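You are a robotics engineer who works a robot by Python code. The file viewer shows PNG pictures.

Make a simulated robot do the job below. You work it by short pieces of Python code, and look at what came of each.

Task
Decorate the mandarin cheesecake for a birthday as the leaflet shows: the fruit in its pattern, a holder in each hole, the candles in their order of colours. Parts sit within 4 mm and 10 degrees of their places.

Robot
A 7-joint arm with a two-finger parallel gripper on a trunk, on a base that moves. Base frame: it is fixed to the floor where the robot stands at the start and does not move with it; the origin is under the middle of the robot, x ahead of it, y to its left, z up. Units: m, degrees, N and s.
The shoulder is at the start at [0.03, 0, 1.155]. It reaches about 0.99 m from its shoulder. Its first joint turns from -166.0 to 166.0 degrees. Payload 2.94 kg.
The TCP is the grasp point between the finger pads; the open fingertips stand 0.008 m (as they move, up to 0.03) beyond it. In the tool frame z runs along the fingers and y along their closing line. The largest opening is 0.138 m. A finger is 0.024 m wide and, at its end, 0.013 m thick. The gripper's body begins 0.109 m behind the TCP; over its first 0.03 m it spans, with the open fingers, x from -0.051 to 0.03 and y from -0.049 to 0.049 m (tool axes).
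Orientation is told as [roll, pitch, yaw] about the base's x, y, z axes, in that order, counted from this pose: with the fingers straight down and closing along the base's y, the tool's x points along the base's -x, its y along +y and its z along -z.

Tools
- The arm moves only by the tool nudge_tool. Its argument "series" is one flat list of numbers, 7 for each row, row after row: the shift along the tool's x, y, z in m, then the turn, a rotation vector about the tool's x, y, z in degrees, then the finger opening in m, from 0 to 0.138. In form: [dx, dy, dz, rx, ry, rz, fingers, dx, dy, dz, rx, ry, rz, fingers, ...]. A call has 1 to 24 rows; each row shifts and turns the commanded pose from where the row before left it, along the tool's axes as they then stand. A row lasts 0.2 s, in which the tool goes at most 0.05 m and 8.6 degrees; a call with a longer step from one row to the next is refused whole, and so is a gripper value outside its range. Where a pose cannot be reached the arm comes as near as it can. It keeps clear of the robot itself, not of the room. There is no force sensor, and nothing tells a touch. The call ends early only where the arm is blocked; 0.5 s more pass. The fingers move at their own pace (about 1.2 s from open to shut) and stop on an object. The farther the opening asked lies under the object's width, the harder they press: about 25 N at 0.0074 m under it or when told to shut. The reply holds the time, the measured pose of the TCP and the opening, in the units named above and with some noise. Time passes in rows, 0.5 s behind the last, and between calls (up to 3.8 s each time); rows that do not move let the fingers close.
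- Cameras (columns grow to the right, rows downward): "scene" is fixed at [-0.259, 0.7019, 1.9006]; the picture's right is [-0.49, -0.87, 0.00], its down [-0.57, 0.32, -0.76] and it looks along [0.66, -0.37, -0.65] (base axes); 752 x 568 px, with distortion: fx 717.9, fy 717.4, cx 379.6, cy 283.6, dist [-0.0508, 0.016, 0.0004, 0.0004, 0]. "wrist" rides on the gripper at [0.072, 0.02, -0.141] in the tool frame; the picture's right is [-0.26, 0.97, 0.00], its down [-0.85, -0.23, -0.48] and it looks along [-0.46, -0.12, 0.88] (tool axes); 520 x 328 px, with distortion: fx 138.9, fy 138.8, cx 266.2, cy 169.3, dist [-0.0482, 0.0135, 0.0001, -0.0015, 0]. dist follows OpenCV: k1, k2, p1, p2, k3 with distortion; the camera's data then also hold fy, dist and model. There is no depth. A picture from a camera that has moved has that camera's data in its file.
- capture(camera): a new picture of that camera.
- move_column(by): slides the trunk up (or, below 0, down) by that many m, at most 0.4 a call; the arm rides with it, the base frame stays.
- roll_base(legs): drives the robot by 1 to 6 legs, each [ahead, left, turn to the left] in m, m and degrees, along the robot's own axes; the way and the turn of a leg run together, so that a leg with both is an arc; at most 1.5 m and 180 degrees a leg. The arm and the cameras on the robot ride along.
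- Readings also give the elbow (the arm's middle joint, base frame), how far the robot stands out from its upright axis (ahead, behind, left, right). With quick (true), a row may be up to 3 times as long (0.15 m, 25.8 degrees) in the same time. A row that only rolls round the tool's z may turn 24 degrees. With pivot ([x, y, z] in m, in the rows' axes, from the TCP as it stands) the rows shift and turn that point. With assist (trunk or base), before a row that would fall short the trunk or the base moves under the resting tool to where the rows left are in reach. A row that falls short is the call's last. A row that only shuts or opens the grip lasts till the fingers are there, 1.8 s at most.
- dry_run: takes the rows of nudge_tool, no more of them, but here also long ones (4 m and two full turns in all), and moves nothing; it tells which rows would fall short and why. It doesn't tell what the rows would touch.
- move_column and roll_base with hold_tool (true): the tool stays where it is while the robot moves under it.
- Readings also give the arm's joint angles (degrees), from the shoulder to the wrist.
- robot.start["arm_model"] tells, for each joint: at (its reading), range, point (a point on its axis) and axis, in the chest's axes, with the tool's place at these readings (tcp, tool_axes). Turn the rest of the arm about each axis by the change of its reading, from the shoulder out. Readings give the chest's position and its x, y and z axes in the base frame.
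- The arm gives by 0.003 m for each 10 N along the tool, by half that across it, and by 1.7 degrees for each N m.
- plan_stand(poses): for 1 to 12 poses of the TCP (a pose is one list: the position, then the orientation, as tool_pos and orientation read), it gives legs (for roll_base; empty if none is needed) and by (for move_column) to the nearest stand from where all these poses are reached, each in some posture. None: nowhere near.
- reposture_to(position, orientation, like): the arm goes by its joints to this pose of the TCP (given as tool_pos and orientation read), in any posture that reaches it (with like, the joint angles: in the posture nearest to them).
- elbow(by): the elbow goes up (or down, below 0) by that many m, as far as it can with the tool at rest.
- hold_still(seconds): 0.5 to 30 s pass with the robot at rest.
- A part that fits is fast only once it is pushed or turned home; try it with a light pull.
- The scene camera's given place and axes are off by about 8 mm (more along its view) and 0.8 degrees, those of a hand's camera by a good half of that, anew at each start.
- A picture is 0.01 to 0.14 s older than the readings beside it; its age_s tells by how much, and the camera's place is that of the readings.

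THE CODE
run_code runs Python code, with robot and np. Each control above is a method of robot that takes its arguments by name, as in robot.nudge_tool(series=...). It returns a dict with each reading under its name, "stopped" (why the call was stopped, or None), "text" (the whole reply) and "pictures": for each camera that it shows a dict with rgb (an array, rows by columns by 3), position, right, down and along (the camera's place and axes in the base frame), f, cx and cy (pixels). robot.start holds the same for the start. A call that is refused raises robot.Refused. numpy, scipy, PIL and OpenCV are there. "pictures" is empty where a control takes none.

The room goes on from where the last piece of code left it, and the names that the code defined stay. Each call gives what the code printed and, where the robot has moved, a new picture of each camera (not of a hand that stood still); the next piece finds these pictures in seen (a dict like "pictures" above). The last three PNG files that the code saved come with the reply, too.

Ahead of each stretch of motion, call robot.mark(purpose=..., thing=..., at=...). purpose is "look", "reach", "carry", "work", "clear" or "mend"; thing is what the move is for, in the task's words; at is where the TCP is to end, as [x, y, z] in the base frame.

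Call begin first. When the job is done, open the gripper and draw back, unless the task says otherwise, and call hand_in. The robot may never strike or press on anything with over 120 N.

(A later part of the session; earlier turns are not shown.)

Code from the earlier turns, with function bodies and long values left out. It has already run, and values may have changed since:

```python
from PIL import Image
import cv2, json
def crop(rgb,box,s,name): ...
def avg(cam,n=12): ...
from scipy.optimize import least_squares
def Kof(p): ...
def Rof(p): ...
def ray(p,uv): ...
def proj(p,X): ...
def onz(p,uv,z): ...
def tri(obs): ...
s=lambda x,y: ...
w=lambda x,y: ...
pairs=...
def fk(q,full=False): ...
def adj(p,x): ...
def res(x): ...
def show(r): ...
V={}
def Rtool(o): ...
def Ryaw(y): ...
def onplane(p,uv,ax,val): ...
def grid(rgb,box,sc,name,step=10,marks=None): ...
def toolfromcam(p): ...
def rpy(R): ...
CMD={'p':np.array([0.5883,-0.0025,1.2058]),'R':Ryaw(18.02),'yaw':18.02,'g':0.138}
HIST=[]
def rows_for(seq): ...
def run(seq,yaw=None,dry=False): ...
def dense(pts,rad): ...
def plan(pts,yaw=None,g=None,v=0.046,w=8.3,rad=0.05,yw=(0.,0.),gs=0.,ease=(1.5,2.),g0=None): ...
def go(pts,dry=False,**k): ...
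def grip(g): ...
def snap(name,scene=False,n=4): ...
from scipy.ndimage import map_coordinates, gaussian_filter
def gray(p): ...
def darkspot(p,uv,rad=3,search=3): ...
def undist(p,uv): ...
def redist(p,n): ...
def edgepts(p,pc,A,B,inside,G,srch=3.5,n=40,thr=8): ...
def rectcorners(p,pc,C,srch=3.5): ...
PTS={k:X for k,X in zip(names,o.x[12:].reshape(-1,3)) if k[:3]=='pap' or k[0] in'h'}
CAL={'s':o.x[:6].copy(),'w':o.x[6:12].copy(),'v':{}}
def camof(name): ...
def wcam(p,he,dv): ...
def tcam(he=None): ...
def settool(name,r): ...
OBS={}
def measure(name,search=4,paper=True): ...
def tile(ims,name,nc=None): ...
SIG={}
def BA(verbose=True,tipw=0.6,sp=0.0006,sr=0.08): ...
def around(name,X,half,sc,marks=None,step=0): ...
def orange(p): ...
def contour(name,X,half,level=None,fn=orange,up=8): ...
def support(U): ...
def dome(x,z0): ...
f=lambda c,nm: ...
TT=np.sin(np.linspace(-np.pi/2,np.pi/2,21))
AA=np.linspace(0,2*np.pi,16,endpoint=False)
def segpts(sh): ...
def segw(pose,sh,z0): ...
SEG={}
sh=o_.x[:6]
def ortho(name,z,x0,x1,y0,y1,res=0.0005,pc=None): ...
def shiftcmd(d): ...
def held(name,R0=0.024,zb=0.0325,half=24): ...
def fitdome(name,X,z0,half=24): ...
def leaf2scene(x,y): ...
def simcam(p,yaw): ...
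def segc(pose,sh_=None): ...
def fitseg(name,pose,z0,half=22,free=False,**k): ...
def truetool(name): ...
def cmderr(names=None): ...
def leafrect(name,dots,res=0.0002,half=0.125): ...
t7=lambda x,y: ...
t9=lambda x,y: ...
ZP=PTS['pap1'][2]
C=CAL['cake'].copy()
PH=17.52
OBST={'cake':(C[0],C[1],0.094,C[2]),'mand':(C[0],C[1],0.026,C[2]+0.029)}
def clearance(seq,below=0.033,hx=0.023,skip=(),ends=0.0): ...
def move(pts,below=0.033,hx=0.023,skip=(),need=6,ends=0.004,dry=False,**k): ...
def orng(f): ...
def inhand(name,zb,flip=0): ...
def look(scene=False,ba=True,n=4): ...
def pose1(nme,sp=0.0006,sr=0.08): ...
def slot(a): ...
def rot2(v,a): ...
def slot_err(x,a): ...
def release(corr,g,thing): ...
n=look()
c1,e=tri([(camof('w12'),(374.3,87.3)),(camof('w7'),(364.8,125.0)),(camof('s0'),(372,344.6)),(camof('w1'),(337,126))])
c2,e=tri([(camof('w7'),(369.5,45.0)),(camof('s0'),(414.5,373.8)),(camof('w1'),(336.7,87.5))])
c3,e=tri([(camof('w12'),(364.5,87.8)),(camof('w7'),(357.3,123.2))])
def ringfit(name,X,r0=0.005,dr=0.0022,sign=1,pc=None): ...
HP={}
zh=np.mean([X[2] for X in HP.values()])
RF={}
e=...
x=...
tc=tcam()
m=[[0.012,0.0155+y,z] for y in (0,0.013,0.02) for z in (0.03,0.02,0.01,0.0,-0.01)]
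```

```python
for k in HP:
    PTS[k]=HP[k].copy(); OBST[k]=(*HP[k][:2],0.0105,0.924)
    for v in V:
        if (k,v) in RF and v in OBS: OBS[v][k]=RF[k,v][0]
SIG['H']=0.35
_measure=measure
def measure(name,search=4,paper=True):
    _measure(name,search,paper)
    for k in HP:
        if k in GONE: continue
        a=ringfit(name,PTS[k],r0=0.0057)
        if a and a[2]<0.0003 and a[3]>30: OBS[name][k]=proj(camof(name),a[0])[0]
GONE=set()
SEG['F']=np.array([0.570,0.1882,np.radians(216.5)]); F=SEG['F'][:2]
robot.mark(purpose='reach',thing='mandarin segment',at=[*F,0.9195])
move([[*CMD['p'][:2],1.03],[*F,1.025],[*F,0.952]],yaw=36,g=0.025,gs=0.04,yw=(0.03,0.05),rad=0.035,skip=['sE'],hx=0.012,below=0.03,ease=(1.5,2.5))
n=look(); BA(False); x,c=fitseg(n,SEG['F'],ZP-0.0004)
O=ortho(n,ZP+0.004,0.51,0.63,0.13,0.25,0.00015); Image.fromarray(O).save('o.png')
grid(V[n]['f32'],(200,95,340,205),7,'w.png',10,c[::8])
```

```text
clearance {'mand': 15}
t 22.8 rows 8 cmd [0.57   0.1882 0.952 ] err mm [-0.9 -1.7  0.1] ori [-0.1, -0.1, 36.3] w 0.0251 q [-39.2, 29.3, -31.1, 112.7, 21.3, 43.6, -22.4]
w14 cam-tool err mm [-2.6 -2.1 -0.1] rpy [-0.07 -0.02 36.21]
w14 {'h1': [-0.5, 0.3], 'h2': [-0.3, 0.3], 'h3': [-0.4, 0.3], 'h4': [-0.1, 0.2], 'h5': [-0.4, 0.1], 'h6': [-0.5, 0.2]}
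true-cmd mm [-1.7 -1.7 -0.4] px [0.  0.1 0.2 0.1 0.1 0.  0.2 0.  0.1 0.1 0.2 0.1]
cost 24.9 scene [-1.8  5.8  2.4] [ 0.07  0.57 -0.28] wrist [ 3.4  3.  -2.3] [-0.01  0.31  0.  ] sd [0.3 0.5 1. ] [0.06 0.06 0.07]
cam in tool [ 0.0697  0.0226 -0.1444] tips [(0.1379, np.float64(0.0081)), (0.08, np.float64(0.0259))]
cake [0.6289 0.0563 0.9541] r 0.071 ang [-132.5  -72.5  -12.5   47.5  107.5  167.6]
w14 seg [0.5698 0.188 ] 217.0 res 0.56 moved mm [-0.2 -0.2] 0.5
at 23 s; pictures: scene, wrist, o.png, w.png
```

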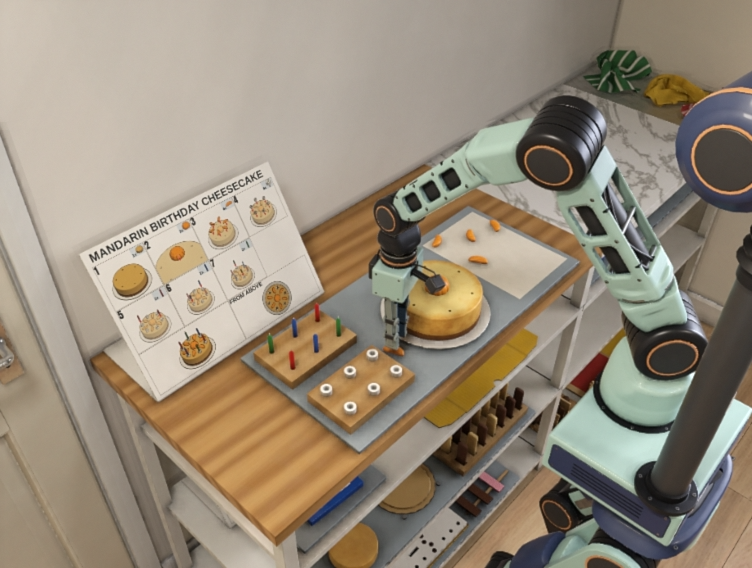

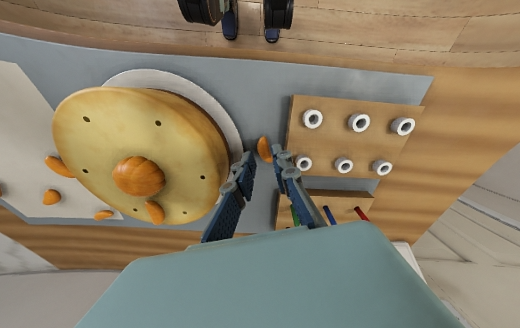

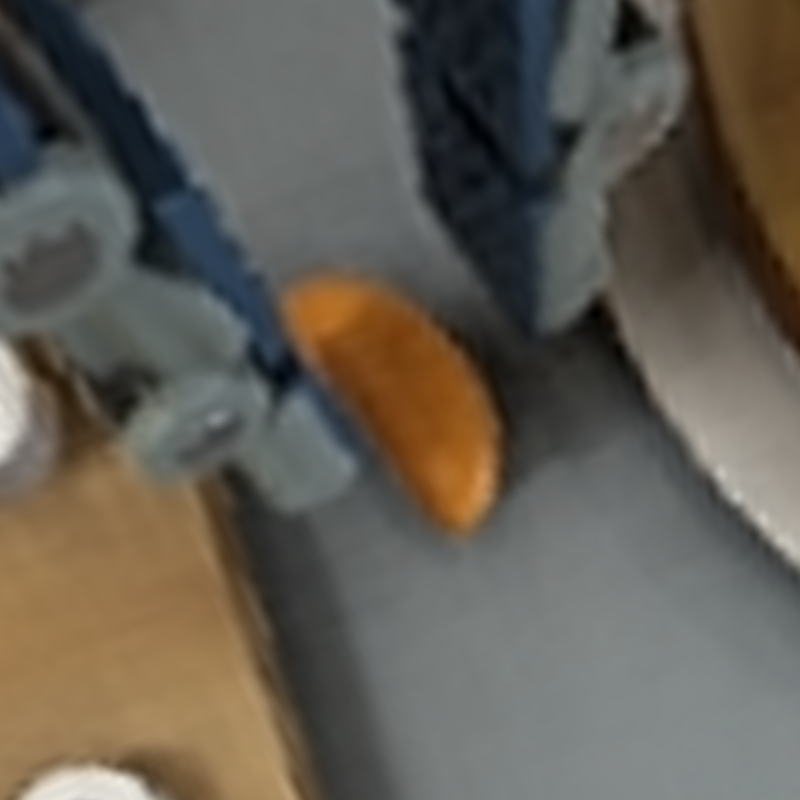

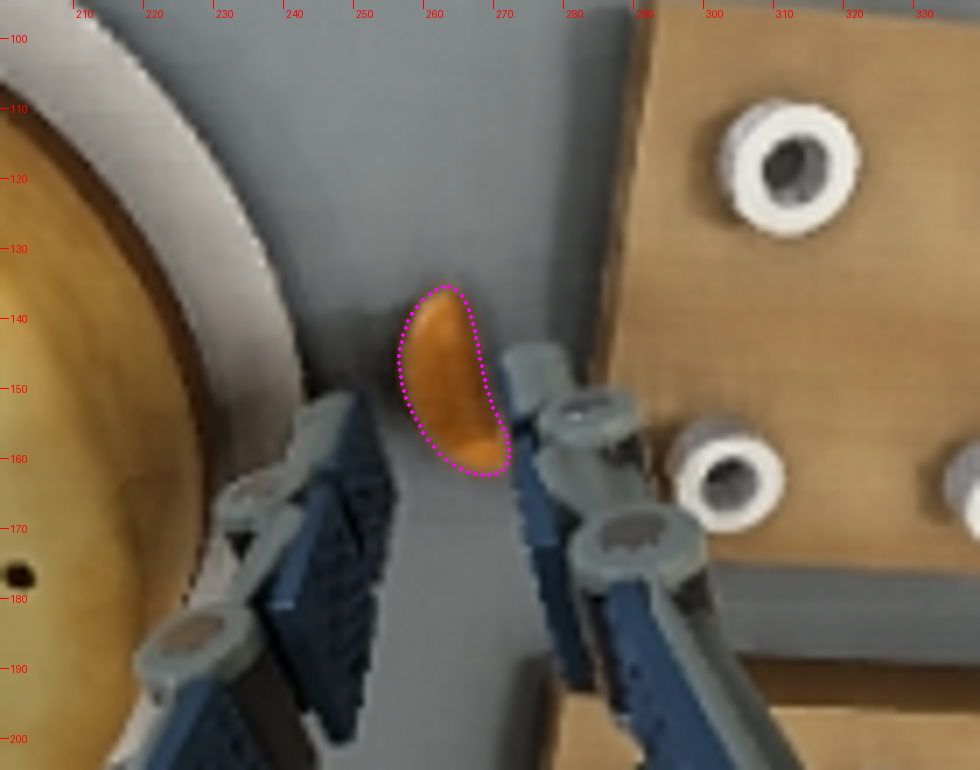

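```python
def terr(n): return truetool(n)[0]-V[n]['cmd'][0]
SEG['F']=x; e=terr(n); print(e)
T=x[:2]-0.85*e[:2]
go([[*T,0.940],[*T,0.9192]],v=0.015,rad=0.006)
n=look(); x,c=fitseg(n,SEG['F'],ZP-0.0004); print('tool',truetool(n)[0])
if np.linalg.norm(x[:2]-SEG['F'][:2])<0.003 and abs(terr(n)[2])<0.002:
    grip(0.012); n=look(); d=inhand(n,truetool(n)[0][2]-ZP+0.0003,1)
grid(V[n]['f32'],(200,95,340,205),7,'w.png',10)
```

```text
[-0.0018 -0.0017 -0.0005]
t 23.8 rows 4 cmd [0.5713 0.1895 0.9192] err mm [-1.4 -2.3 -0.1] ori [-0.2, -0.1, 36.1] w 0.0251 q [-36.8, 33.1, -28.4, 112.8, 23.9, 39.8, -24.4]
w15 cam-tool err mm [-0.8 -2.3  1.6] rpy [-0.07  0.05 36.18]
w15 {'h3': [-0.8, -0.1], 'h4': [-0.6, -0.1], 'h5': [-0.6, -0.4], 'h6': [-0.8, -0.8]}
true-cmd mm [-0.7 -1.8  0.6] px [0.  0.1 0.1 0.1 0.2 0.2 0.1 0.2 0.1 0. ]
w15 seg [0.5692 0.1878] 216.9 res 0.8 moved mm [-0.5 -0.2] -0.1
tool [0.5706 0.1877 0.9198]
t 24.9 rows 1 cmd [0.5713 0.1895 0.9192] err mm [-0.6 -1.3 -0.6] ori [-0.1, -0.1, 36.1] w 0.0183 q [-36.8, 33.1, -28.3, 112.8, 24.0, 39.7, -24.4]
w16 cam-tool err mm [-0.7 -1.7  1.1] rpy [ 0.01  0.01 36.15]
w16 {'h3': [-0.6, 0.2], 'h4': [-0.5, 0.2], 'h5': [-0.3, 0.1], 'h6': [-0.6, -0.0]}
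true-cmd mm [-0.6 -1.3  0. ] px [0.  0.1 0.  0.1 0.2 0.1 0.1 0.1 0.1 0.1]
w16 in hand mm [-1.  -0.5] deg -5.5 res 0.26
at 25 s; pictures: scene, wrist, w.png
```

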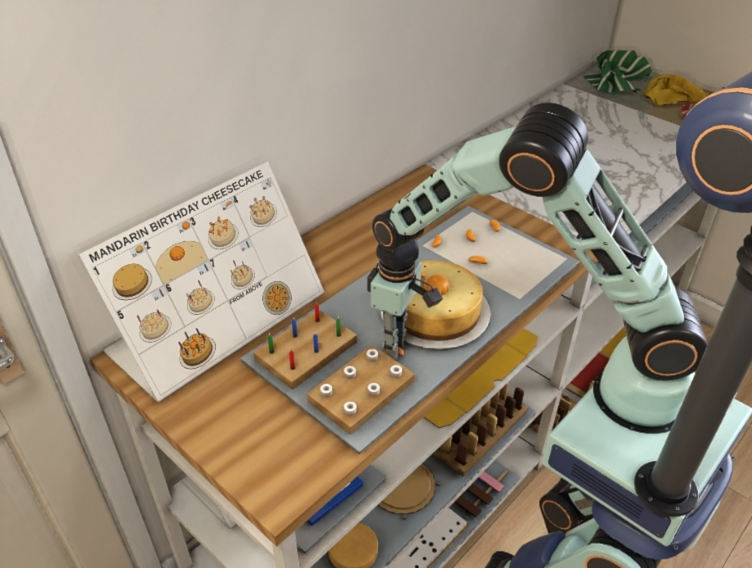

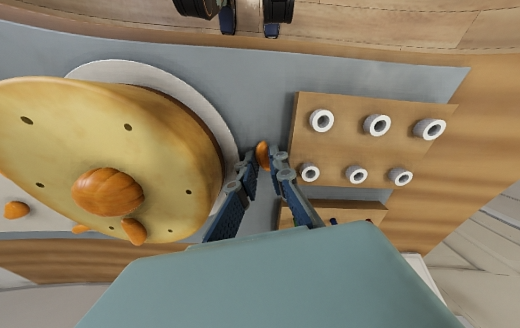

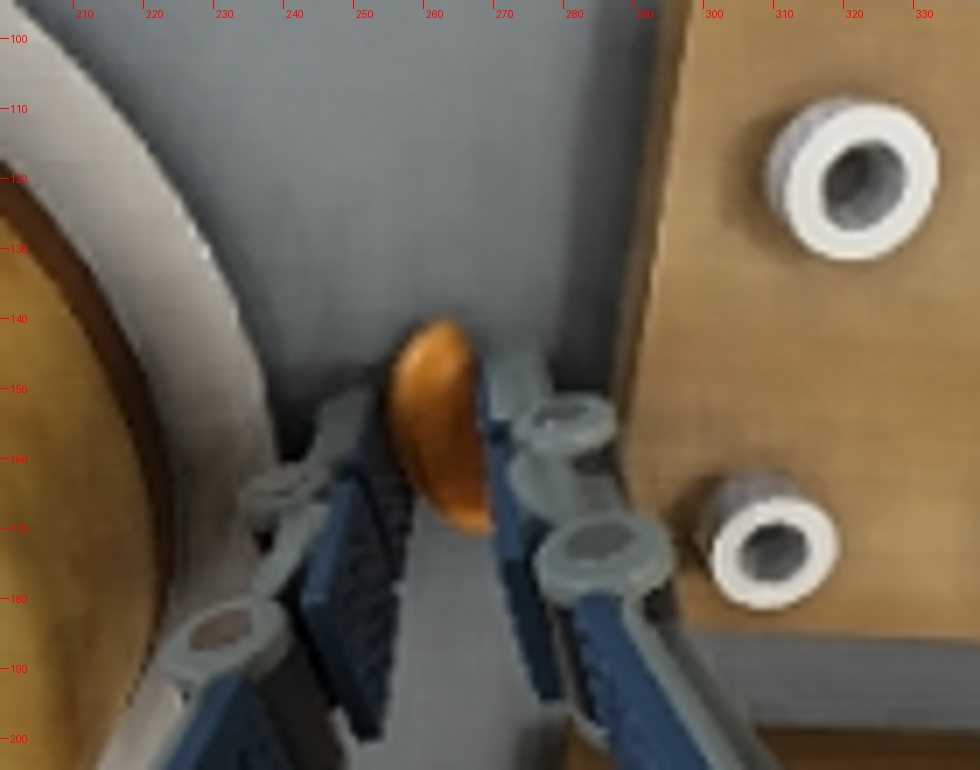

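```python
shiftcmd([-0.0007,-0.0008,0.0003]); C=CAL['cake'].copy()
def place_seg(key,a,yaw,dx,flip,zb=0.0321,zc=1.022,rad=0.035):
    T=slot(a)-rot2([dx,0],yaw); z=C[2]+zb-0.0005
    robot.mark(purpose='carry',thing='mandarin segment',at=[*T,z])
    move([[*CMD['p'][:2],zc],[*T,zc],[*T,z]],yaw=yaw,yw=(0.035,0.025),rad=rad,ease=(1.5,3))
    n=look(); tp,tR=truetool(n); d=inhand(n,zb,flip)
    est=np.r_[tp[:2]+rot2([dx,0],yaw),np.radians(rpy(tR)[2]+180*flip)]; slot_err(est,a)
    if abs(d[0][0]-dx)<0.002 and HIST[-1][2]['gripper_width']>0.016:
        er=slot(a)-est[:2]; corr=np.r_[er if np.linalg.norm(er)>0.0012 else [0,0],0]
        release(corr,0.031,'mandarin segment'); n=look()
        x,c=fitseg(n,np.r_[slot(a),np.radians(a)],C[2],fn=orng,level=0.25); slot_err(x,a); OBST['s'+key]=(*slot(a),0.022,C[2]+0.015)
    grid(V[n]['f32'],(200,95,340,205),6,'w.png',10)
place_seg('F',PH+180,PH,-0.001,1)
```

```text
clearance {'cake': 17, 'mand': 3}
Traceback (most recent call last):
  File "code32", line 14, in <module>
    place_seg('F',PH+180,PH,-0.001,1)
    ~~~~~~~~~^^^^^^^^^^^^^^^^^^^^^^^^
  File "code32", line 6, in place_seg
    move([[*CMD['p'][:2],zc],[*T,zc],[*T,z]],yaw=yaw,yw=(0.035,0.025),rad=rad,ease=(1.5,3))
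    ~~~~^^^^^^^^^^^^^^^^^^^^^^^^^^^^^^^^^^^^^^^^^^^^^^^^^^^^^^^^^^^^^^^^^^^^^^^^^^^^^^^^^^^
  File "code25", line 21, in move
    assert all(v>=need for v in cl.values()),'too close'
           ~~~^^^^^^^^^^^^^^^^^^^^^^^^^^^^^^
AssertionError: too close
at 25 s; pictures: none, as the robot has not moved
```

```python
def place_seg(key,a,yaw,dx,flip,zb=0.0321,zc=1.028,rad=0.035,out=0.008):
    T=slot(a)-rot2([dx,0],yaw); z=C[2]+zb-0.0005
    robot.mark(purpose='carry',thing='mandarin segment',at=[*T,z])
    move([[*CMD['p'][:2],zc],[*(T+rot2([out,0],a)),zc],[*T,z]],yaw=yaw,yw=(0.035,0.025),rad=rad,ease=(1.5,3),ends=0.007)
    n=look(); tp,tR=truetool(n); d=inhand(n,zb,flip)
    est=np.r_[tp[:2]+rot2([dx,0],yaw),np.radians(rpy(tR)[2]+180*flip)]; slot_err(est,a)
    if abs(d[0][0]-dx)<0.002 and HIST[-1][2]['gripper_width']>0.016:
        er=slot(a)-est[:2]; corr=np.r_[er if np.linalg.norm(er)>0.0012 else [0,0],0]
        release(corr,0.031,'mandarin segment'); n=look()
        x,c=fitseg(n,np.r_[slot(a),np.radians(a)],C[2],fn=orng,level=0.25); slot_err(x,a); OBST['s'+key]=(*slot(a),0.022,C[2]+0.015)
    grid(V[n]['f32'],(200,95,340,205),6,'w.png',10)
place_seg('F',PH+180,PH,-0.001,1)
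```

```text
clearance {'mand': 10}
t 26.9 rows 8 cmd [0.5741 0.039  0.9857] err mm [ 1.4 -0.5 -0.9] ori [0.1, -0.2, 17.6] w 0.0183 q [-30.1, 20.6, -41.0, 121.2, 19.3, 44.5, -22.5]
w17 cam-tool err mm [ 1.6 -0.1 -0.8] rpy [-0.   -0.09 17.67]
w17 {'h3': [-0.1, -0.1], 'h5': [-0.2, -0.0], 'h6': [-0.3, 0.4], 'pap1': [-0.1, -0.2], 'pap2': [0.3, -0.1], 'pap3': [0.0, -0.1], 'pap4': [-0.1, -0.1]}
true-cmd mm [ 1.3 -0.  -0.6] px [0.  0.  0.3 0.1 0.1 0.1 0.1 0.  0.1 0.  0.1 0.1]
w17 in hand mm [-0.7 -0.3] deg -5.5 res 0.32
slot error: radial -1.2 tangential 0.4 mm, 0.1 deg
t 27.8 rows 3 cmd [0.5728 0.039  0.9857] err mm [ 2.4 -0.2 -0.8] ori [0.1, -0.3, 17.6] w 0.0317 q [-30.3, 20.5, -41.0, 121.3, 19.1, 44.4, -22.3]
w18 cam-tool err mm [ 2.6  0.1 -0.6] rpy [-0.07 -0.18 17.65]
w18 {'h3': [-0.0, -0.1], 'h5': [-0.1, -0.1], 'h6': [-0.2, 0.4], 'pap1': [0.1, -0.2], 'pap2': [0.1, -0.1], 'pap3': [-0.0, -0.1], 'pap4': [-0.1, -0.2]}
true-cmd mm [ 2.4  0.1 -0.5] px [0.1 0.1 0.4 0.1 0.  0.1 0.1 0.1 0.1 0.  0.1 0.1]
w18 seg [0.575  0.0398] 195.4 res 0.2 moved mm [1.8 1.1] -2.1
slot error: radial -2.0 tangential -0.5 mm, -2.1 deg
at 28 s; pictures: scene, wrist, w.png
```

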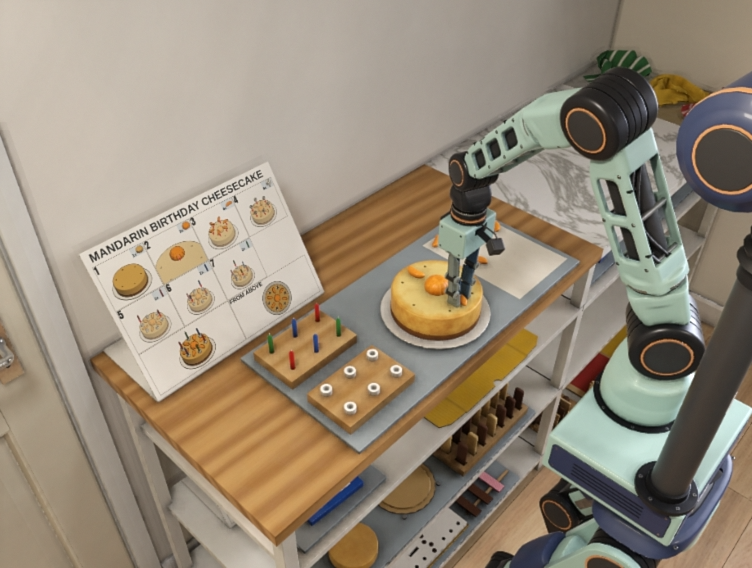

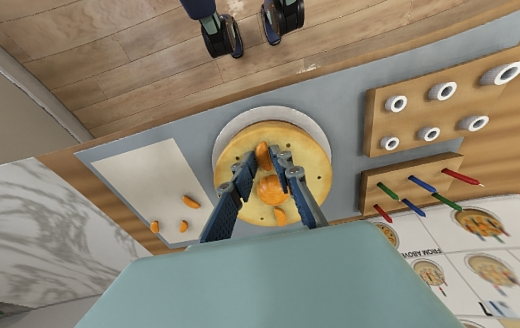

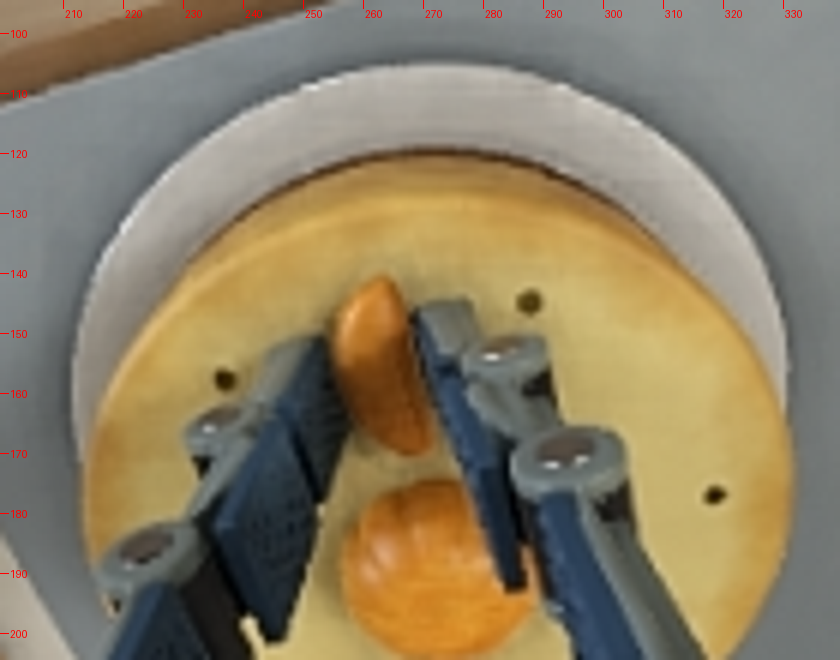

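```python
BA(False); C=CAL['cake'].copy(); ZP=PTS['pap1'][2]
V['s18']=avg('scene',4)[0]
def multifit(pose,views,z0,sh_=None,**k):
    sh_=sh if sh_ is None else sh_; cs_={}; cams={v:camof(v) for v in views}
    for v in views:
        U=proj(cams[v],segw(pose,sh_,z0)); half=int((U.max(0)-U.min(0)).max()/2+5)
        if U.min()<8 or U[:,0].max()>V[v]['rgb'].shape[1]-8: continue
        try: cs_[v]=support(contour(v,[pose[0],pose[1],z0+0.008],half,**k))
        except Exception as ex: pass
    good=list(cs_)
    for it in range(2):
        a=least_squares(lambda x:np.concatenate([support(proj(cams[v],segw(x,sh_,z0)))-cs_[v] for v in good]),pose,x_scale=[.01,.01,1],loss='soft_l1',f_scale=.3)
        mx={v:np.abs(support(proj(cams[v],segw(a.x,sh_,z0)))-cs_[v]).max() for v in cs_}; good=[v for v in cs_ if mx[v]<1.2] or good
    return a.x,{v:round(float(m),1) for v,m in mx.items()}
for k in 'ABCD':
    x,mx=multifit(SEG[k],['s0','w2','w4','w5','w7','w8','w9','w12','w13','w17','w18'],ZP); print(k,x[:2],np.degrees(x[2]).round(1),((x-SEG[k])[:2]*1e3).round(1),mx); SEG[k]=x
```

```text
cost 30.0 scene [-1.4  5.7  2.6] [ 0.06  0.55 -0.3 ] wrist [ 3.4  3.  -2.2] [-0.01  0.32 -0.02] sd [0.3 0.5 1. ] [0.06 0.05 0.06]
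cam in tool [ 0.0696  0.0225 -0.1444] tips [(0.1379, np.float64(0.0081)), (0.08, np.float64(0.0259))]
cake [0.6289 0.0561 0.9541] r 0.0709 ang [-132.5  -72.4  -12.5   47.5  107.5  167.6]
A [ 0.809  -0.2327] 162.9 [-0.4  0.1] {'s0': 0.7, 'w2': 0.5, 'w4': 11.5, 'w5': 4.9, 'w7': 0.4, 'w8': 0.8, 'w9': 1.3, 'w12': 0.6, 'w13': 0.6, 'w17': 0.7, 'w18': 0.7}
B [ 0.8047 -0.1563] 338.0 [-0.9 -0.8] {'s0': 0.6, 'w2': 3.3, 'w4': 0.5, 'w5': 0.7, 'w7': 0.5, 'w8': 0.6, 'w9': 1.6, 'w12': 0.9, 'w13': 0.8, 'w17': 0.5, 'w18': 0.6}
C [ 0.8232 -0.0765] 132.2 [-0.1 -0.2] {'s0': 0.5, 'w2': 7.4, 'w4': 14.3, 'w5': 14.6, 'w7': 13.1, 'w8': 10.0, 'w9': 0.8, 'w12': 0.4, 'w13': 0.4, 'w17': 7.8, 'w18': 9.4}
D [ 0.7216 -0.1197] 225.8 [-0.5 -0.8] {'s0': 0.3, 'w2': 0.8, 'w4': 1.0, 'w5': 1.3, 'w7': 0.3, 'w8': 0.3, 'w9': 2.2, 'w12': 0.4, 'w13': 0.6, 'w17': 0.3, 'w18': 0.3}
at 28 s; pictures: none, as the robot has not moved
```

```python
def pick_seg(key,yaw,flip,zc=1.03):
    P_=SEG[key][:2]; z=ZP+0.0322
    V['sx']=avg('scene',2)[0]
    robot.mark(purpose='reach',thing='mandarin segment',at=[*P_,z])
    move([[*CMD['p'][:2],zc],[*P_,zc-0.01],[*P_,z]],yaw=yaw,g=0.036,gs=0.045,yw=(0.035,0.04),rad=0.045,hx=0.012,below=0.03,ends=0.01,ease=(1.5,3),skip=['s'+LAST[0]])
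    n=look(); x,c=fitseg(n,SEG[key],ZP); tp,tR=truetool(n); dx=rot2(x[:2]-tp[:2],-yaw); print('before closing',dx*1e3,'tip height',tp[2]-0.03-ZP)
    assert np.linalg.norm(x[:2]-SEG[key][:2])<0.004
    grip(0.012); n=look(); zb=truetool(n)[0][2]-ZP; d=inhand(n,zb,flip); LAST[0]=key
    assert 0.016<HIST[-1][2]['gripper_width']<0.021
    return (dx[0]+d[0][0])/2,zb
LAST=['F']
dx,zb=pick_seg('B',-22,0); print(dx,zb)
place_seg('B',PH+300,PH-60+1,dx,0,zb=zb+0.0003)
```

```text
clearance {'mand': 11}
t 30.5 rows 12 cmd [ 0.8047 -0.1563  0.9201] err mm [ 0.8 -0.2 -1. ] ori [0.2, 0.1, -22.0] w 0.0364 q [7.2, 59.7, -40.5, 68.0, 38.3, 65.4, -8.7]
w19 cam-tool err mm [-0.7 -0.6 -0.3] rpy [  0.06   0.1  -21.96]
w19 {'pap1': [-0.3, -1.2], 'pap2': [1.9, -0.3], 'pap3': [10.0, 17.2], 'pap4': [-1.5, -0.7]}
true-cmd mm [0.6 0.  2. ] px [0.2 0.3 0.1 0.2]
w19 seg [ 0.8045 -0.1562] 339.2 res 0.3 moved mm [-0.2  0.2] 1.2
before closing [-0.7543 -0.1467] tip height 0.00421672808993645
t 31.7 rows 1 cmd [ 0.8047 -0.1563  0.9201] err mm [ 0.2  0.7 -1.2] ori [0.2, 0.1, -22.0] w 0.0184 q [7.1, 59.7, -40.4, 68.2, 38.3, 65.1, -8.8]
w20 cam-tool err mm [-0.6 -0.  -0.1] rpy [  0.16   0.17 -21.96]
w20 {'pap1': [-0.2, -0.1], 'pap2': [-0.8, 0.0], 'pap3': [-2.5, -2.5], 'pap4': [-0.1, -0.1]}
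true-cmd mm [ 0.1  0.6 -0.9] px [0.1 0.1 0.  0.1]
w20 in hand mm [ 0.6 -0.4] deg -2.1 res 0.34
-9.639269365340495e-05 0.03134992790031532
clearance {'mand': 17, 'sE': 13}
t 34.1 rows 10 cmd [0.6721 0.0166 0.9852] err mm [ 1.4 -0.6 -0.1] ori [0.0, -0.2, -41.5] w 0.0184 q [-27.7, 38.3, -51.8, 102.5, 35.5, 57.0, 21.1]
w21 cam-tool err mm [-0.8 -1.2  1.1] rpy [  0.01  -0.03 -41.44]
w21 {'h1': [-0.7, 0.7], 'h4': [-0.6, 0.7], 'h6': [-0.7, 1.0], 'pap3': [-0.3, 0.3]}
true-cmd mm [0.5 0.1 0.2] px [0.2 0.1 0.2 0.1]
w21 in hand mm [ 0.5 -1.1] deg -3.7 res 0.97
slot error: radial 0.3 tangential 0.4 mm, 1.0 deg
t 34.7 rows 1 cmd [0.6721 0.0166 0.9852] err mm [ 1.5 -0.5  0.4] ori [0.1, -0.2, -41.5] w 0.0307 q [-27.6, 38.3, -51.8, 102.4, 35.5, 57.0, 21.1]
w22 cam-tool err mm [-0.7 -1.2  1.6] rpy [  0.05  -0.01 -41.47]
w22 {'h1': [-0.6, 0.8], 'h3': [-4.3, -1.0], 'h4': [-0.5, 0.7], 'h6': [-0.7, 1.0], 'pap3': [-0.3, 0.5]}
true-cmd mm [0.7 0.2 1.1] px [0.2 3.6 0.4 0.1 0.2]
w22 seg [0.6733 0.0162] 318.0 res 0.38 moved mm [ 1.3 -0.5] 0.5
slot error: radial 1.3 tangential 0.5 mm, 0.5 deg
at 35 s; pictures: scene, wrist, w.png
```

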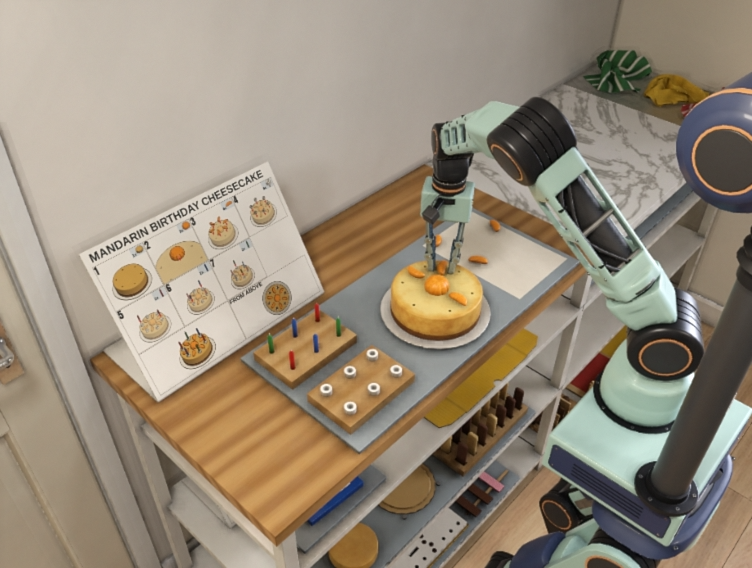

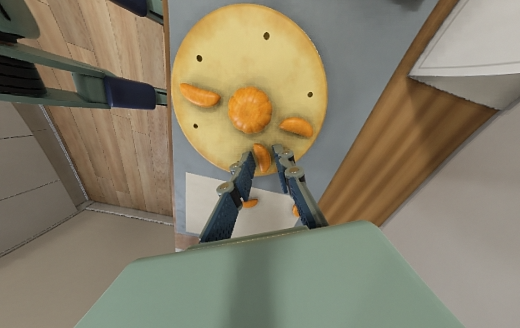

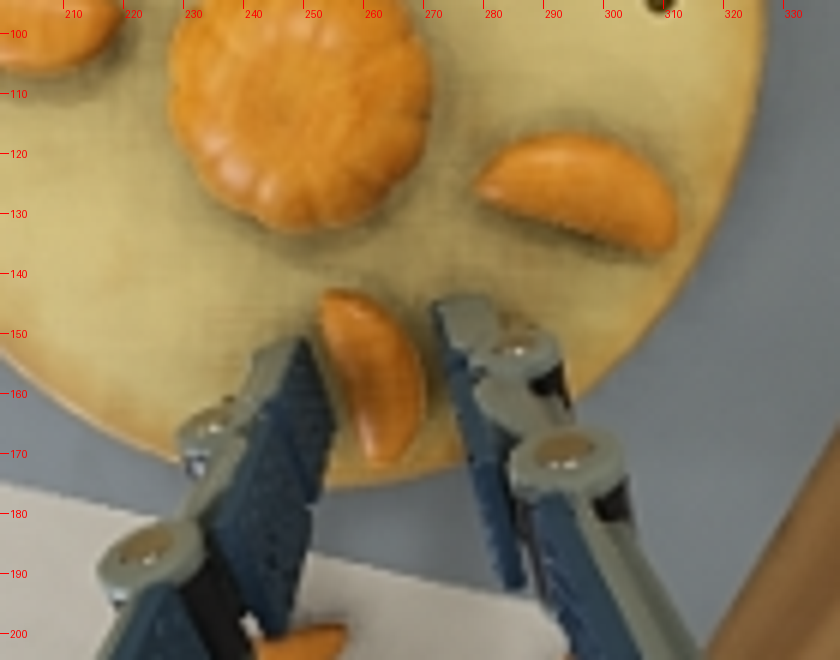

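```python
def prune(nme):
    ob=OBS[nme]
    for k in list(ob):
        if k[:3]=='pap' and not(5<ob[k][0]<V[nme]['rgb'].shape[1]-5 and 5<ob[k][1]<V[nme]['rgb'].shape[0]-5): del ob[k]
for nme in list(OBS): prune(nme)
_measure2=measure
def measure(name,search=4,paper=True): _measure2(name,search,paper); prune(name)
dx,zb=pick_seg('A',-17,1); print(dx,zb)
place_seg('A',PH+120,PH-60+1,dx,1,zb=zb+0.0003,zc=1.035)
```

```text
clearance {}
t 37.3 rows 11 cmd [ 0.809  -0.2327  0.9201] err mm [ 0.6  0.3 -0.8] ori [0.0, -0.1, -16.9] w 0.0354 q [16.1, 62.8, -39.6, 60.4, 37.6, 68.2, -17.7]
w23 cam-tool err mm [1.7 1.7 0.7] rpy [ -0.14  -0.09 -16.97]
w23 {'pap1': [0.0, 0.4], 'pap4': [-0.1, 0.8]}
w23 seg [ 0.8092 -0.2329] 163.4 res 0.26 moved mm [ 0.1 -0.2] 0.5
before closing [-0.5878 -1.385 ] tip height 0.0021422119896009617
t 38.7 rows 1 cmd [ 0.809  -0.2327  0.9201] err mm [ 0.7  0.7 -1.4] ori [-0.1, -0.2, -16.9] w 0.0185 q [16.1, 62.8, -39.5, 60.6, 37.6, 68.0, -17.8]
w24 cam-tool err mm [ 0.6  2.1 -0.8] rpy [  0.06  -0.03 -16.82]
w24 {'pap1': [0.4, -0.2], 'pap4': [0.7, -0.1]}
w24 in hand mm [-0.4  0.1] deg -6.8 res 0.3
-0.000495505369766085 0.031117620154619607
clearance {'mand': 8}
t 41.8 rows 14 cmd [0.5862 0.0953 0.985 ] err mm [1.  0.  0.1] ori [0.0, 0.2, -41.3] w 0.0185 q [-45.9, 29.7, -54.3, 115.9, 31.6, 50.4, 33.4]
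w25 cam-tool err mm [0.2 0.4 0.3] rpy [ -0.05   0.15 -41.2 ]
w25 {'h2': [-0.2, -1.1], 'h4': [-0.7, -1.0], 'h5': [-0.6, -0.6]}
true-cmd mm [1.  0.3 2.2] px [0.1 0.2 0.1 0.1]
w25 in hand mm [-0.5  0.1] deg -6.7 res 0.32
slot error: radial -0.6 tangential -0.9 mm, 1.3 deg
t 42.6 rows 1 cmd [0.5862 0.0953 0.985 ] err mm [-0.  -0.4 -0. ] ori [0.1, 0.1, -41.3] w 0.031 q [-45.8, 29.6, -54.3, 115.9, 31.6, 50.3, 33.3]
w26 cam-tool err mm [ 2.2 -1.4  1.5] rpy [ -0.02   0.27 -41.26]
w26 {'h2': [-0.4, 0.1], 'h4': [-0.6, 0.3]}
true-cmd mm [ 1.2 -0.   1. ] px [0. 0. 0.]
w26 seg [0.5883 0.0957] 139.1 res 0.42 moved mm [2.4 0.1] 1.6
slot error: radial -1.7 tangential -1.7 mm, 1.6 deg
at 43 s; pictures: scene, wrist, w.png
```

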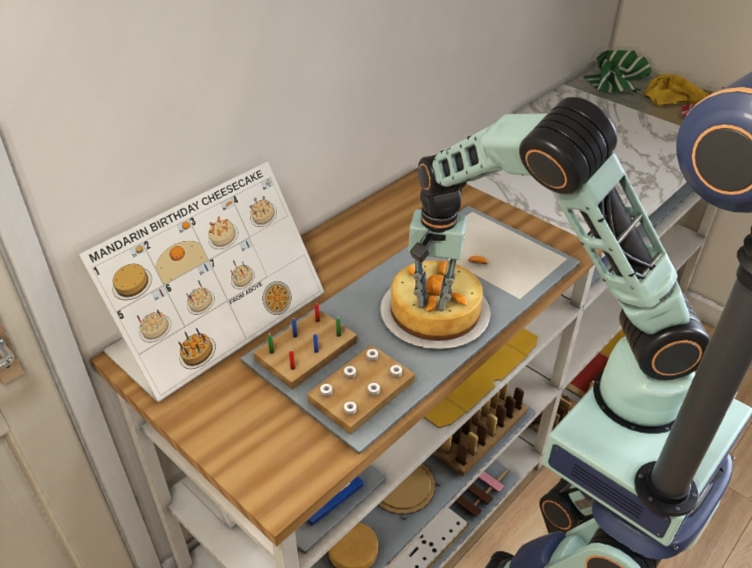

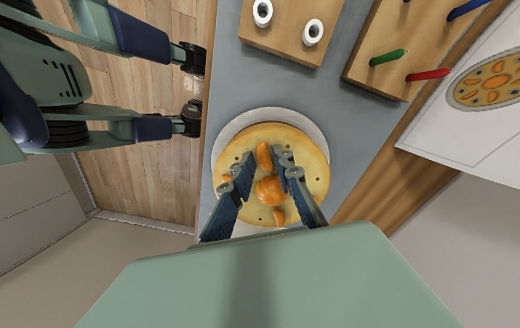

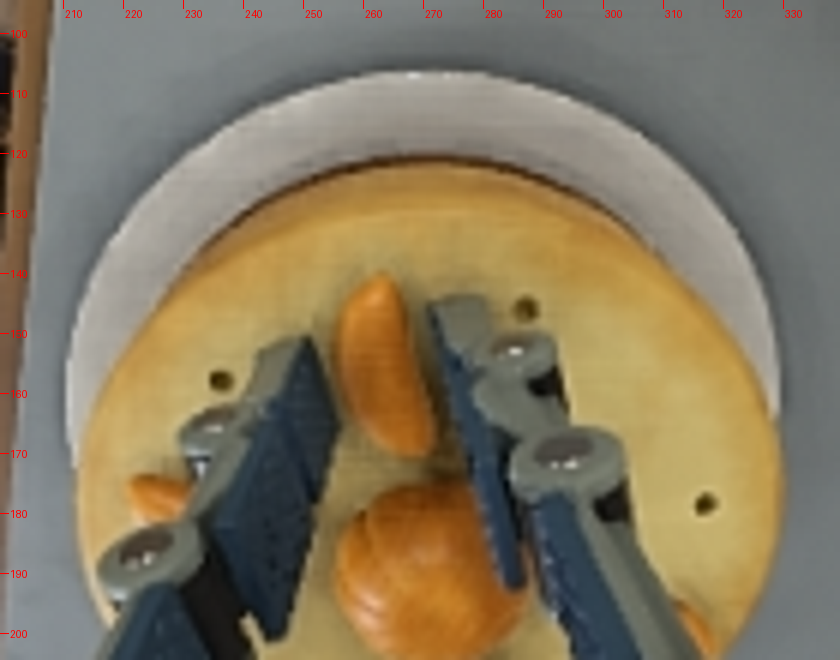

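```python
def holefit(name,X,search=0.004,R=0.0026):
    """dark disc on the cake top, measured in the cake's plane"""
    p=V[name]; pc=camof(name); c=(X-pc['position'])@Rof(pc)
    if c[2]<0.03: return None
    px=np.linalg.norm(X-pc['position'])/p['f']; G=p['f32'][...,0]
    g=np.arange(-0.012,0.01201,0.0002); Xg,Yg=np.meshgrid(g,g,indexing='ij')
    U=proj(pc,np.c_[X[0]+Xg.ravel(),X[1]+Yg.ravel(),np.full(Xg.size,X[2])])
    if U.min()<1 or U[:,0].max()>G.shape[1]-2 or U[:,1].max()>G.shape[0]-2: return None
    U=U.reshape(Xg.shape+(2,)).astype(np.float32); F=cv2.remap(p['f32'],U[...,0],U[...,1],cv2.INTER_CUBIC); I=F[...,0]
    Sm=gaussian_filter(I,7)-gaussian_filter(I,16); Sm[np.hypot(Xg,Yg)>search]=1e9; i,j=np.unravel_index(Sm.argmin(),Sm.shape); cx,cy=g[i],g[j]
    ro=R+1.3*px
    for it in range(4):
        rr=np.hypot(Xg-cx,Yg-cy); ring=(rr>ro)&(rr<ro+0.0006); bg=np.median(I[ring]); mn=I[rr<R].min()
        wt=np.clip((bg*0.9-I)/(0.55*(bg*0.9-mn)+1e-6),0,1)*(rr<ro)
        if wt.sum()<20: return None
        cx=(wt*Xg).sum()/wt.sum(); cy=(wt*Yg).sum()/wt.sum()
    col=np.median(F[ring],0)
    if I[ring].min()<0.72*bg or mn>0.75*bg or col[0]<1.25*col[2] or col[1]<0.75*col[0] or (F[ring][:,2]/F[ring][:,0]).max()>0.85: return None
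    return np.array([X[0]+cx,X[1]+cy,X[2]]),np.sqrt(wt.sum()*0.0002**2/np.pi)
FILLED=set()
def measure(name,search=4,paper=True):
    p=V[name]; pc=camof(name); ob={}
    for k in ['h%d'%i for i in range(1,7)]:
        if k in FILLED: continue
        a=holefit(name,PTS[k])
        if a: ob[k]=proj(pc,a[0])[0]
    for i,c in rectcorners(p,pc,np.array([PTS['pap%d'%i] for i in range(1,5)]),search+.5).items(): ob['pap%d'%(i+1)]=c
    for k in HP:
        if k in GONE: continue
        a=ringfit(name,PTS[k],r0=0.0057)
        if a and a[2]<0.0003 and a[3]>30: ob[k]=proj(pc,a[0])[0]
    OBS[name]=ob; prune(name); print(name,list(ob))
import io,contextlib
for nme in [k for k in V if k[0]=='w' and 'tool' in V[k] and k not in('w3','w6','w11','w0','w1')]:
    with contextlib.redirect_stdout(io.StringIO()) as b:
        measure(nme)
        if len(OBS[nme])>=3: pose1(nme)
        else: del OBS[nme]; CAL['v'].pop(nme,None)
    print(b.getvalue().strip().replace('\n',' '))
BA(False); C=CAL['cake'].copy(); ZP=PTS['pap1'][2]
print([holefit('w21',PTS[k]) for k in ['h1','h6']])
V['s26']=avg('scene',4)[0]
def checksegs(slots,views):
    for a in slots:
        x,mx=multifit(np.r_[slot(a),np.radians(a)],views,C[2],fn=orng,level=0.25); print(round(a),{k:v for k,v in mx.items() if v<1.2},end=' '); slot_err(x,a)
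checksegs([PH,PH+180,PH+300],['w18','w21','w22','w23','w24','w25','w26','s26']); checksegs([PH+120],['w26'])
```

```text
w2 ['h2', 'h3', 'pap1', 'pap2', 'pap3', 'pap4'] true-cmd mm [ 1.5  0.2 -0.1] px [0.1 0.  0.1 0.1 0.1 0.2]
w4 ['h2', 'h3', 'pap1', 'pap2', 'pap4'] true-cmd mm [0.8 0.5 0.7] px [0.1 0.1 0.  0.  0.1]
w5 ['pap1', 'pap2', 'pap4'] true-cmd mm [-1.2 -1.1 -0.4] px [0.  0.  0.1]
w7 ['h1', 'h2', 'h3', 'h5', 'h6', 'pap1', 'pap2', 'pap3', 'pap4', 'H1', 'H2', 'H4', 'H5', 'H6'] true-cmd mm [-0.5 -0.1  0.7] px [0.1 0.1 0.1 0.  0.1 0.1 0.1 0.  0.2 0.1 0.1 0.  0.2 0.1]
w8 ['h1', 'h3', 'h5', 'h6', 'pap1', 'pap2', 'pap3', 'pap4', 'H1', 'H2', 'H4', 'H5', 'H6'] true-cmd mm [-1.4 -0.9  0.1] px [0.1 0.1 0.  0.  0.1 0.  0.1 0.2 0.  0.1 0.  0.  0.1]
w9 ['h2', 'h3', 'h4', 'h5', 'pap1', 'pap4'] true-cmd mm [-0.4 -0.8 -0.9] px [0.1 0.1 0.  0.1 0.  0.1]
w10 ['h3', 'h4', 'pap1', 'pap4'] true-cmd mm [-0.   0.3  1.7] px [0.1 0.  0.1 0.2]
w12 ['h1', 'h2', 'h5', 'h6', 'pap1', 'pap2', 'pap3', 'pap4', 'H4', 'H5'] true-cmd mm [-1.1 -0.   1.5] px [0.  0.  0.  0.1 0.1 0.1 0.1 0.  0.  0. ]
w13 ['h1', 'h2', 'h5', 'h6', 'pap1', 'pap2', 'pap3', 'pap4', 'H4', 'H5'] true-cmd mm [-0.7 -1.   1.1] px [0.1 0.  0.  0.1 0.  0.1 0.  0.  0.1 0. ]
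w14 ['h1', 'h2', 'h3', 'h4', 'h5', 'h6', 'H1', 'H2', 'H3', 'H4', 'H5', 'H6'] true-cmd mm [-1.8 -1.9 -0.5] px [0.  0.  0.1 0.1 0.1 0.  0.  0.  0.  0.1 0.1 0.1]
w15 ['h2', 'h3', 'h4', 'h5', 'h6', 'H1', 'H2', 'H3', 'H4', 'H5', 'H6'] true-cmd mm [-0.7 -2.   0.6] px [0.  0.1 0.1 0.  0.1 0.1 0.1 0.  0.1 0.1 0. ]
w16 ['h2', 'h3', 'h4', 'h5', 'h6', 'H1', 'H2', 'H3', 'H4', 'H5', 'H6'] true-cmd mm [-0.7 -1.4  0.1] px [0.1 0.1 0.1 0.  0.  0.1 0.  0.  0.1 0.1 0.1]
w17 ['h1', 'h3', 'h5', 'h6', 'pap1', 'pap2', 'pap3', 'pap4', 'H1', 'H2', 'H4', 'H5', 'H6'] true-cmd mm [ 1.3 -0.2 -0.6] px [0.2 0.1 0.  0.1 0.1 0.1 0.1 0.  0.1 0.1 0.1 0.1 0. ]
w18 ['h1', 'h3', 'h5', 'h6', 'pap1', 'pap2', 'pap3', 'pap4', 'H1', 'H2', 'H4', 'H5', 'H6'] true-cmd mm [ 2.4 -0.1 -0.5] px [0.2 0.1 0.1 0.1 0.1 0.  0.1 0.1 0.1 0.1 0.  0.1 0.1]
w19 ['pap1', 'pap2', 'pap4'] true-cmd mm [ 0.6 -0.   1.8] px [0.1 0.1 0.1]
w20 ['pap1', 'pap2', 'pap4'] true-cmd mm [ 0.1  0.5 -0.9] px [0.1 0.1 0. ]
w21 ['h1', 'h3', 'h4', 'h5', 'h6', 'pap3'] true-cmd mm [0.6 0.3 0.3] px [0.1 0.3 0.2 0.  0.1 0.1]
w22 ['h1', 'h4', 'h5', 'h6', 'pap3'] true-cmd mm [0.5 0.2 0.7] px [0.1 0.1 0.1 0.  0. ]
w23 ['pap1', 'pap4']
w24 ['pap1', 'pap4']
w25 ['h2', 'h4', 'h5', 'h6', 'H4'] true-cmd mm [1.1 0.2 2.2] px [0.1 0.2 0.  0.1 0.1]
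w26 ['h2', 'h4', 'h5', 'h6', 'H4'] true-cmd mm [1.2 0.1 0.9] px [0.1 0.1 0.2 0.1 0.1]
cost 43.9 scene [-1.4  5.5  2.5] [ 0.06  0.57 -0.29] wrist [ 3.4  2.8 -2.8] [-0.01  0.31 -0.  ] sd [0.3 0.5 0.9] [0.05 0.05 0.05]
cam in tool [ 0.0701  0.0227 -0.1448] tips [(0.1379, np.float64(0.0081)), (0.08, np.float64(0.0263))]
cake [0.6284 0.056  0.9545] r 0.0709 ang [-132.5  -72.4  -12.5   47.6  107.5  167.6]
[(array([0.5805, 0.0037, 0.9545]), np.float32(0.002871856)), (array([0.5592, 0.0712, 0.9545]), np.float32(0.002894911))]
18 {'w21': 0.8, 'w22': 0.8} slot error: radial 0.5 tangential -0.4 mm, -0.8 deg
198 {'w18': 0.4} slot error: radial -2.0 tangential -0.4 mm, -2.1 deg
318 {'w25': 0.5, 'w26': 0.5} slot error: radial -1.3 tangential 1.0 mm, 1.2 deg
138 {'w26': 0.8} slot error: radial -1.6 tangential -1.9 mm, 1.6 deg
at 43 s; pictures: none, as the robot has not moved
```

```python
sets={'D':(['s0','w2','w4','w5','w7','w8','w12','w13','w17','w18','w19','w20','w23'],ZP),'F':(['s0','w7','w8','w12','w13','w14'],ZP-0.0003),'E':(['s0','w9','w10'],ZP-0.0003),'B':(['s0','w4','w5','w7','w8','w12','w19'],ZP),'A':(['s0','w2','w7','w8','w23'],ZP)}
DAT=[]
for k,(vs,z0) in sets.items():
    for v in vs:
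        pc=camof(v); U=proj(pc,segw(SEG[k],sh,z0)); half=int((U.max(0)-U.min(0)).max()/2+5)
        if U.min()<8: continue
        sp=support(contour(v,[*SEG[k][:2],z0+0.008],half))
        if np.abs(support(U)-sp).max()<2: DAT.append((k,v,pc,sp,z0))
def segpts(sh):
    Lg,W,Hh,b,p_,zc=sh[:6]; lean=sh[6] if len(sh)>6 else 0; zt=sh[7] if len(sh)>7 else 0; e=np.clip(1-TT**2,0,1)**p_
    x=np.repeat(Lg/2*TT,len(AA)); dy=W/2*e[:,None]*np.cos(AA); y=(b*(1-TT**2)[:,None]+dy).ravel()-b; z=(zc+zt*TT[:,None]**2+(Hh/2*e)[:,None]*np.sin(AA)+lean*dy).ravel()
    return np.c_[x,y,np.maximum(z,0)]
kk=list(sets)
o_=least_squares(lambda x:np.concatenate([support(proj(pc,segw(x[9+3*kk.index(k):12+3*kk.index(k)],x[:8],z0)))+x[8]-sp for k,v,pc,sp,z0 in DAT]),np.r_[sh[:6],0,0,0,np.concatenate([SEG[k] for k in kk])],x_scale=np.r_[.01,.01,.01,.01,1,.01,1,.01,1,[.01,.01,1]*5],loss='soft_l1',f_scale=.3)
print(o_.x[:9],[(d[0],d[1],round(float(e),2)) for d,e in zip(DAT,np.abs(o_.fun).reshape(-1,24).mean(1))])
for i,k in enumerate(kk): print(k,(o_.x[9+3*i:12+3*i]-SEG[k])*[1e3,1e3,57.3])
sh=o_.x[:8].copy(); SEG['D']=o_.x[9:12].copy()
P_=segpts(sh); print(P_.min(0),P_.max(0))
for v,a in [('w13',PH),('w21',PH),('w18',PH+180),('w22',PH+180),('w22',PH+300),('w26',PH+300),('w26',PH+120)]:
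    x,c=fitseg(v,np.r_[slot(a),np.radians(a)],C[2],half=26,fn=orng,level=0.27); slot_err(x,a)
```

```text
[ 0.0443  0.0197  0.0163  0.0046  0.4292  0.0072 -0.0021 -0.0005 -0.4574] [('D', 's0', 0.17), ('D', 'w2', 0.24), ('D', 'w4', 0.11), ('D', 'w5', 0.25), ('D', 'w7', 0.16), ('D', 'w8', 0.14), ('D', 'w12', 0.19), ('D', 'w13', 0.16), ('D', 'w17', 0.09), ('D', 'w18', 0.09), ('D', 'w19', 0.34), ('D', 'w20', 0.34), ('F', 's0', 0.35), ('F', 'w7', 0.22), ('F', 'w8', 0.18), ('F', 'w12', 0.26), ('F', 'w13', 0.27), ('F', 'w14', 0.42), ('E', 's0', 0.23), ('E', 'w9', 0.1), ('E', 'w10', 0.17), ('B', 's0', 0.21), ('B', 'w4', 0.09), ('B', 'w5', 0.14), ('B', 'w7', 0.18), ('B', 'w8', 0.1), ('B', 'w12', 0.19), ('B', 'w19', 0.19), ('A', 's0', 0.2), ('A', 'w2', 0.13), ('A', 'w7', 0.17), ('A', 'w8', 0.31), ('A', 'w23', 0.18)]
D [ 0.186  -0.688   0.5024]
F [ 0.184  -0.0981  0.3457]
E [-0.0304  0.2034 -0.154 ]
B [0.1053 0.0007 0.4964]
A [-0.1327 -0.8769  0.636 ]
[-0.0221 -0.0099  0.    ] [0.0221 0.0098 0.0154]
w13 seg [0.6853 0.0743] 13.8 res 0.66 moved mm [1.2 0.6] -3.7
slot error: radial 1.4 tangential 0.3 mm, -3.7 deg
w21 seg [0.6857 0.0735] 14.1 res 0.77 moved mm [ 1.6 -0.1] -3.4
slot error: radial 1.4 tangential -0.6 mm, -3.4 deg
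w18 seg [0.5758 0.0392] 193.3 res 0.82 moved mm [3.1 0.7] -4.2
slot error: radial -3.2 tangential 0.2 mm, -4.2 deg
w22 seg [0.576  0.0395] 199.5 res 1.05 moved mm [3.3 1.1] 2.0
slot error: radial -3.5 tangential -0.0 mm, 2.0 deg
w22 seg [0.6733 0.0155] 315.5 res 0.68 moved mm [ 1.8 -1.1] -2.1
slot error: radial 2.1 tangential 0.4 mm, -2.1 deg
w26 seg [0.6725 0.0166] 315.6 res 0.69 moved mm [ 1.1 -0.1] -1.9
slot error: radial 0.8 tangential 0.7 mm, -1.9 deg
w26 seg [0.5881 0.0946] 138.3 res 0.53 moved mm [ 2.7 -0.9] 0.8
slot error: radial -2.6 tangential -1.2 mm, 0.8 deg
at 43 s; pictures: none, as the robot has not moved
```

```python
def planview(v,dz=0.0072,half=0.1,res=0.00025,slots=range(6)):
    O=ortho(v,C[2]+dz,C[0]-half,C[0]+half,C[1]-half,C[1]+half,res).copy()
    f=lambda P_:np.c_[(C[1]+half-P_[:,1])/res,(C[0]+half-P_[:,0])/res]
    for j in slots:
        a=PH+60*j; P_=segw(np.r_[slot(a),np.radians(a)],sh,0); hull=cv2.convexHull(f(P_).astype(np.int32)); cv2.polylines(O,[hull],True,(0,0,255),1)
    cv2.circle(O,(int(half/res),int(half/res)),int(0.0248/res),(0,0,255),1)
    return Image.fromarray(O)
tile([planview(v) for v in ['w18','w22','w26','s26']],'t.png',2)
```

```text
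at 43 s; pictures: t.png
```

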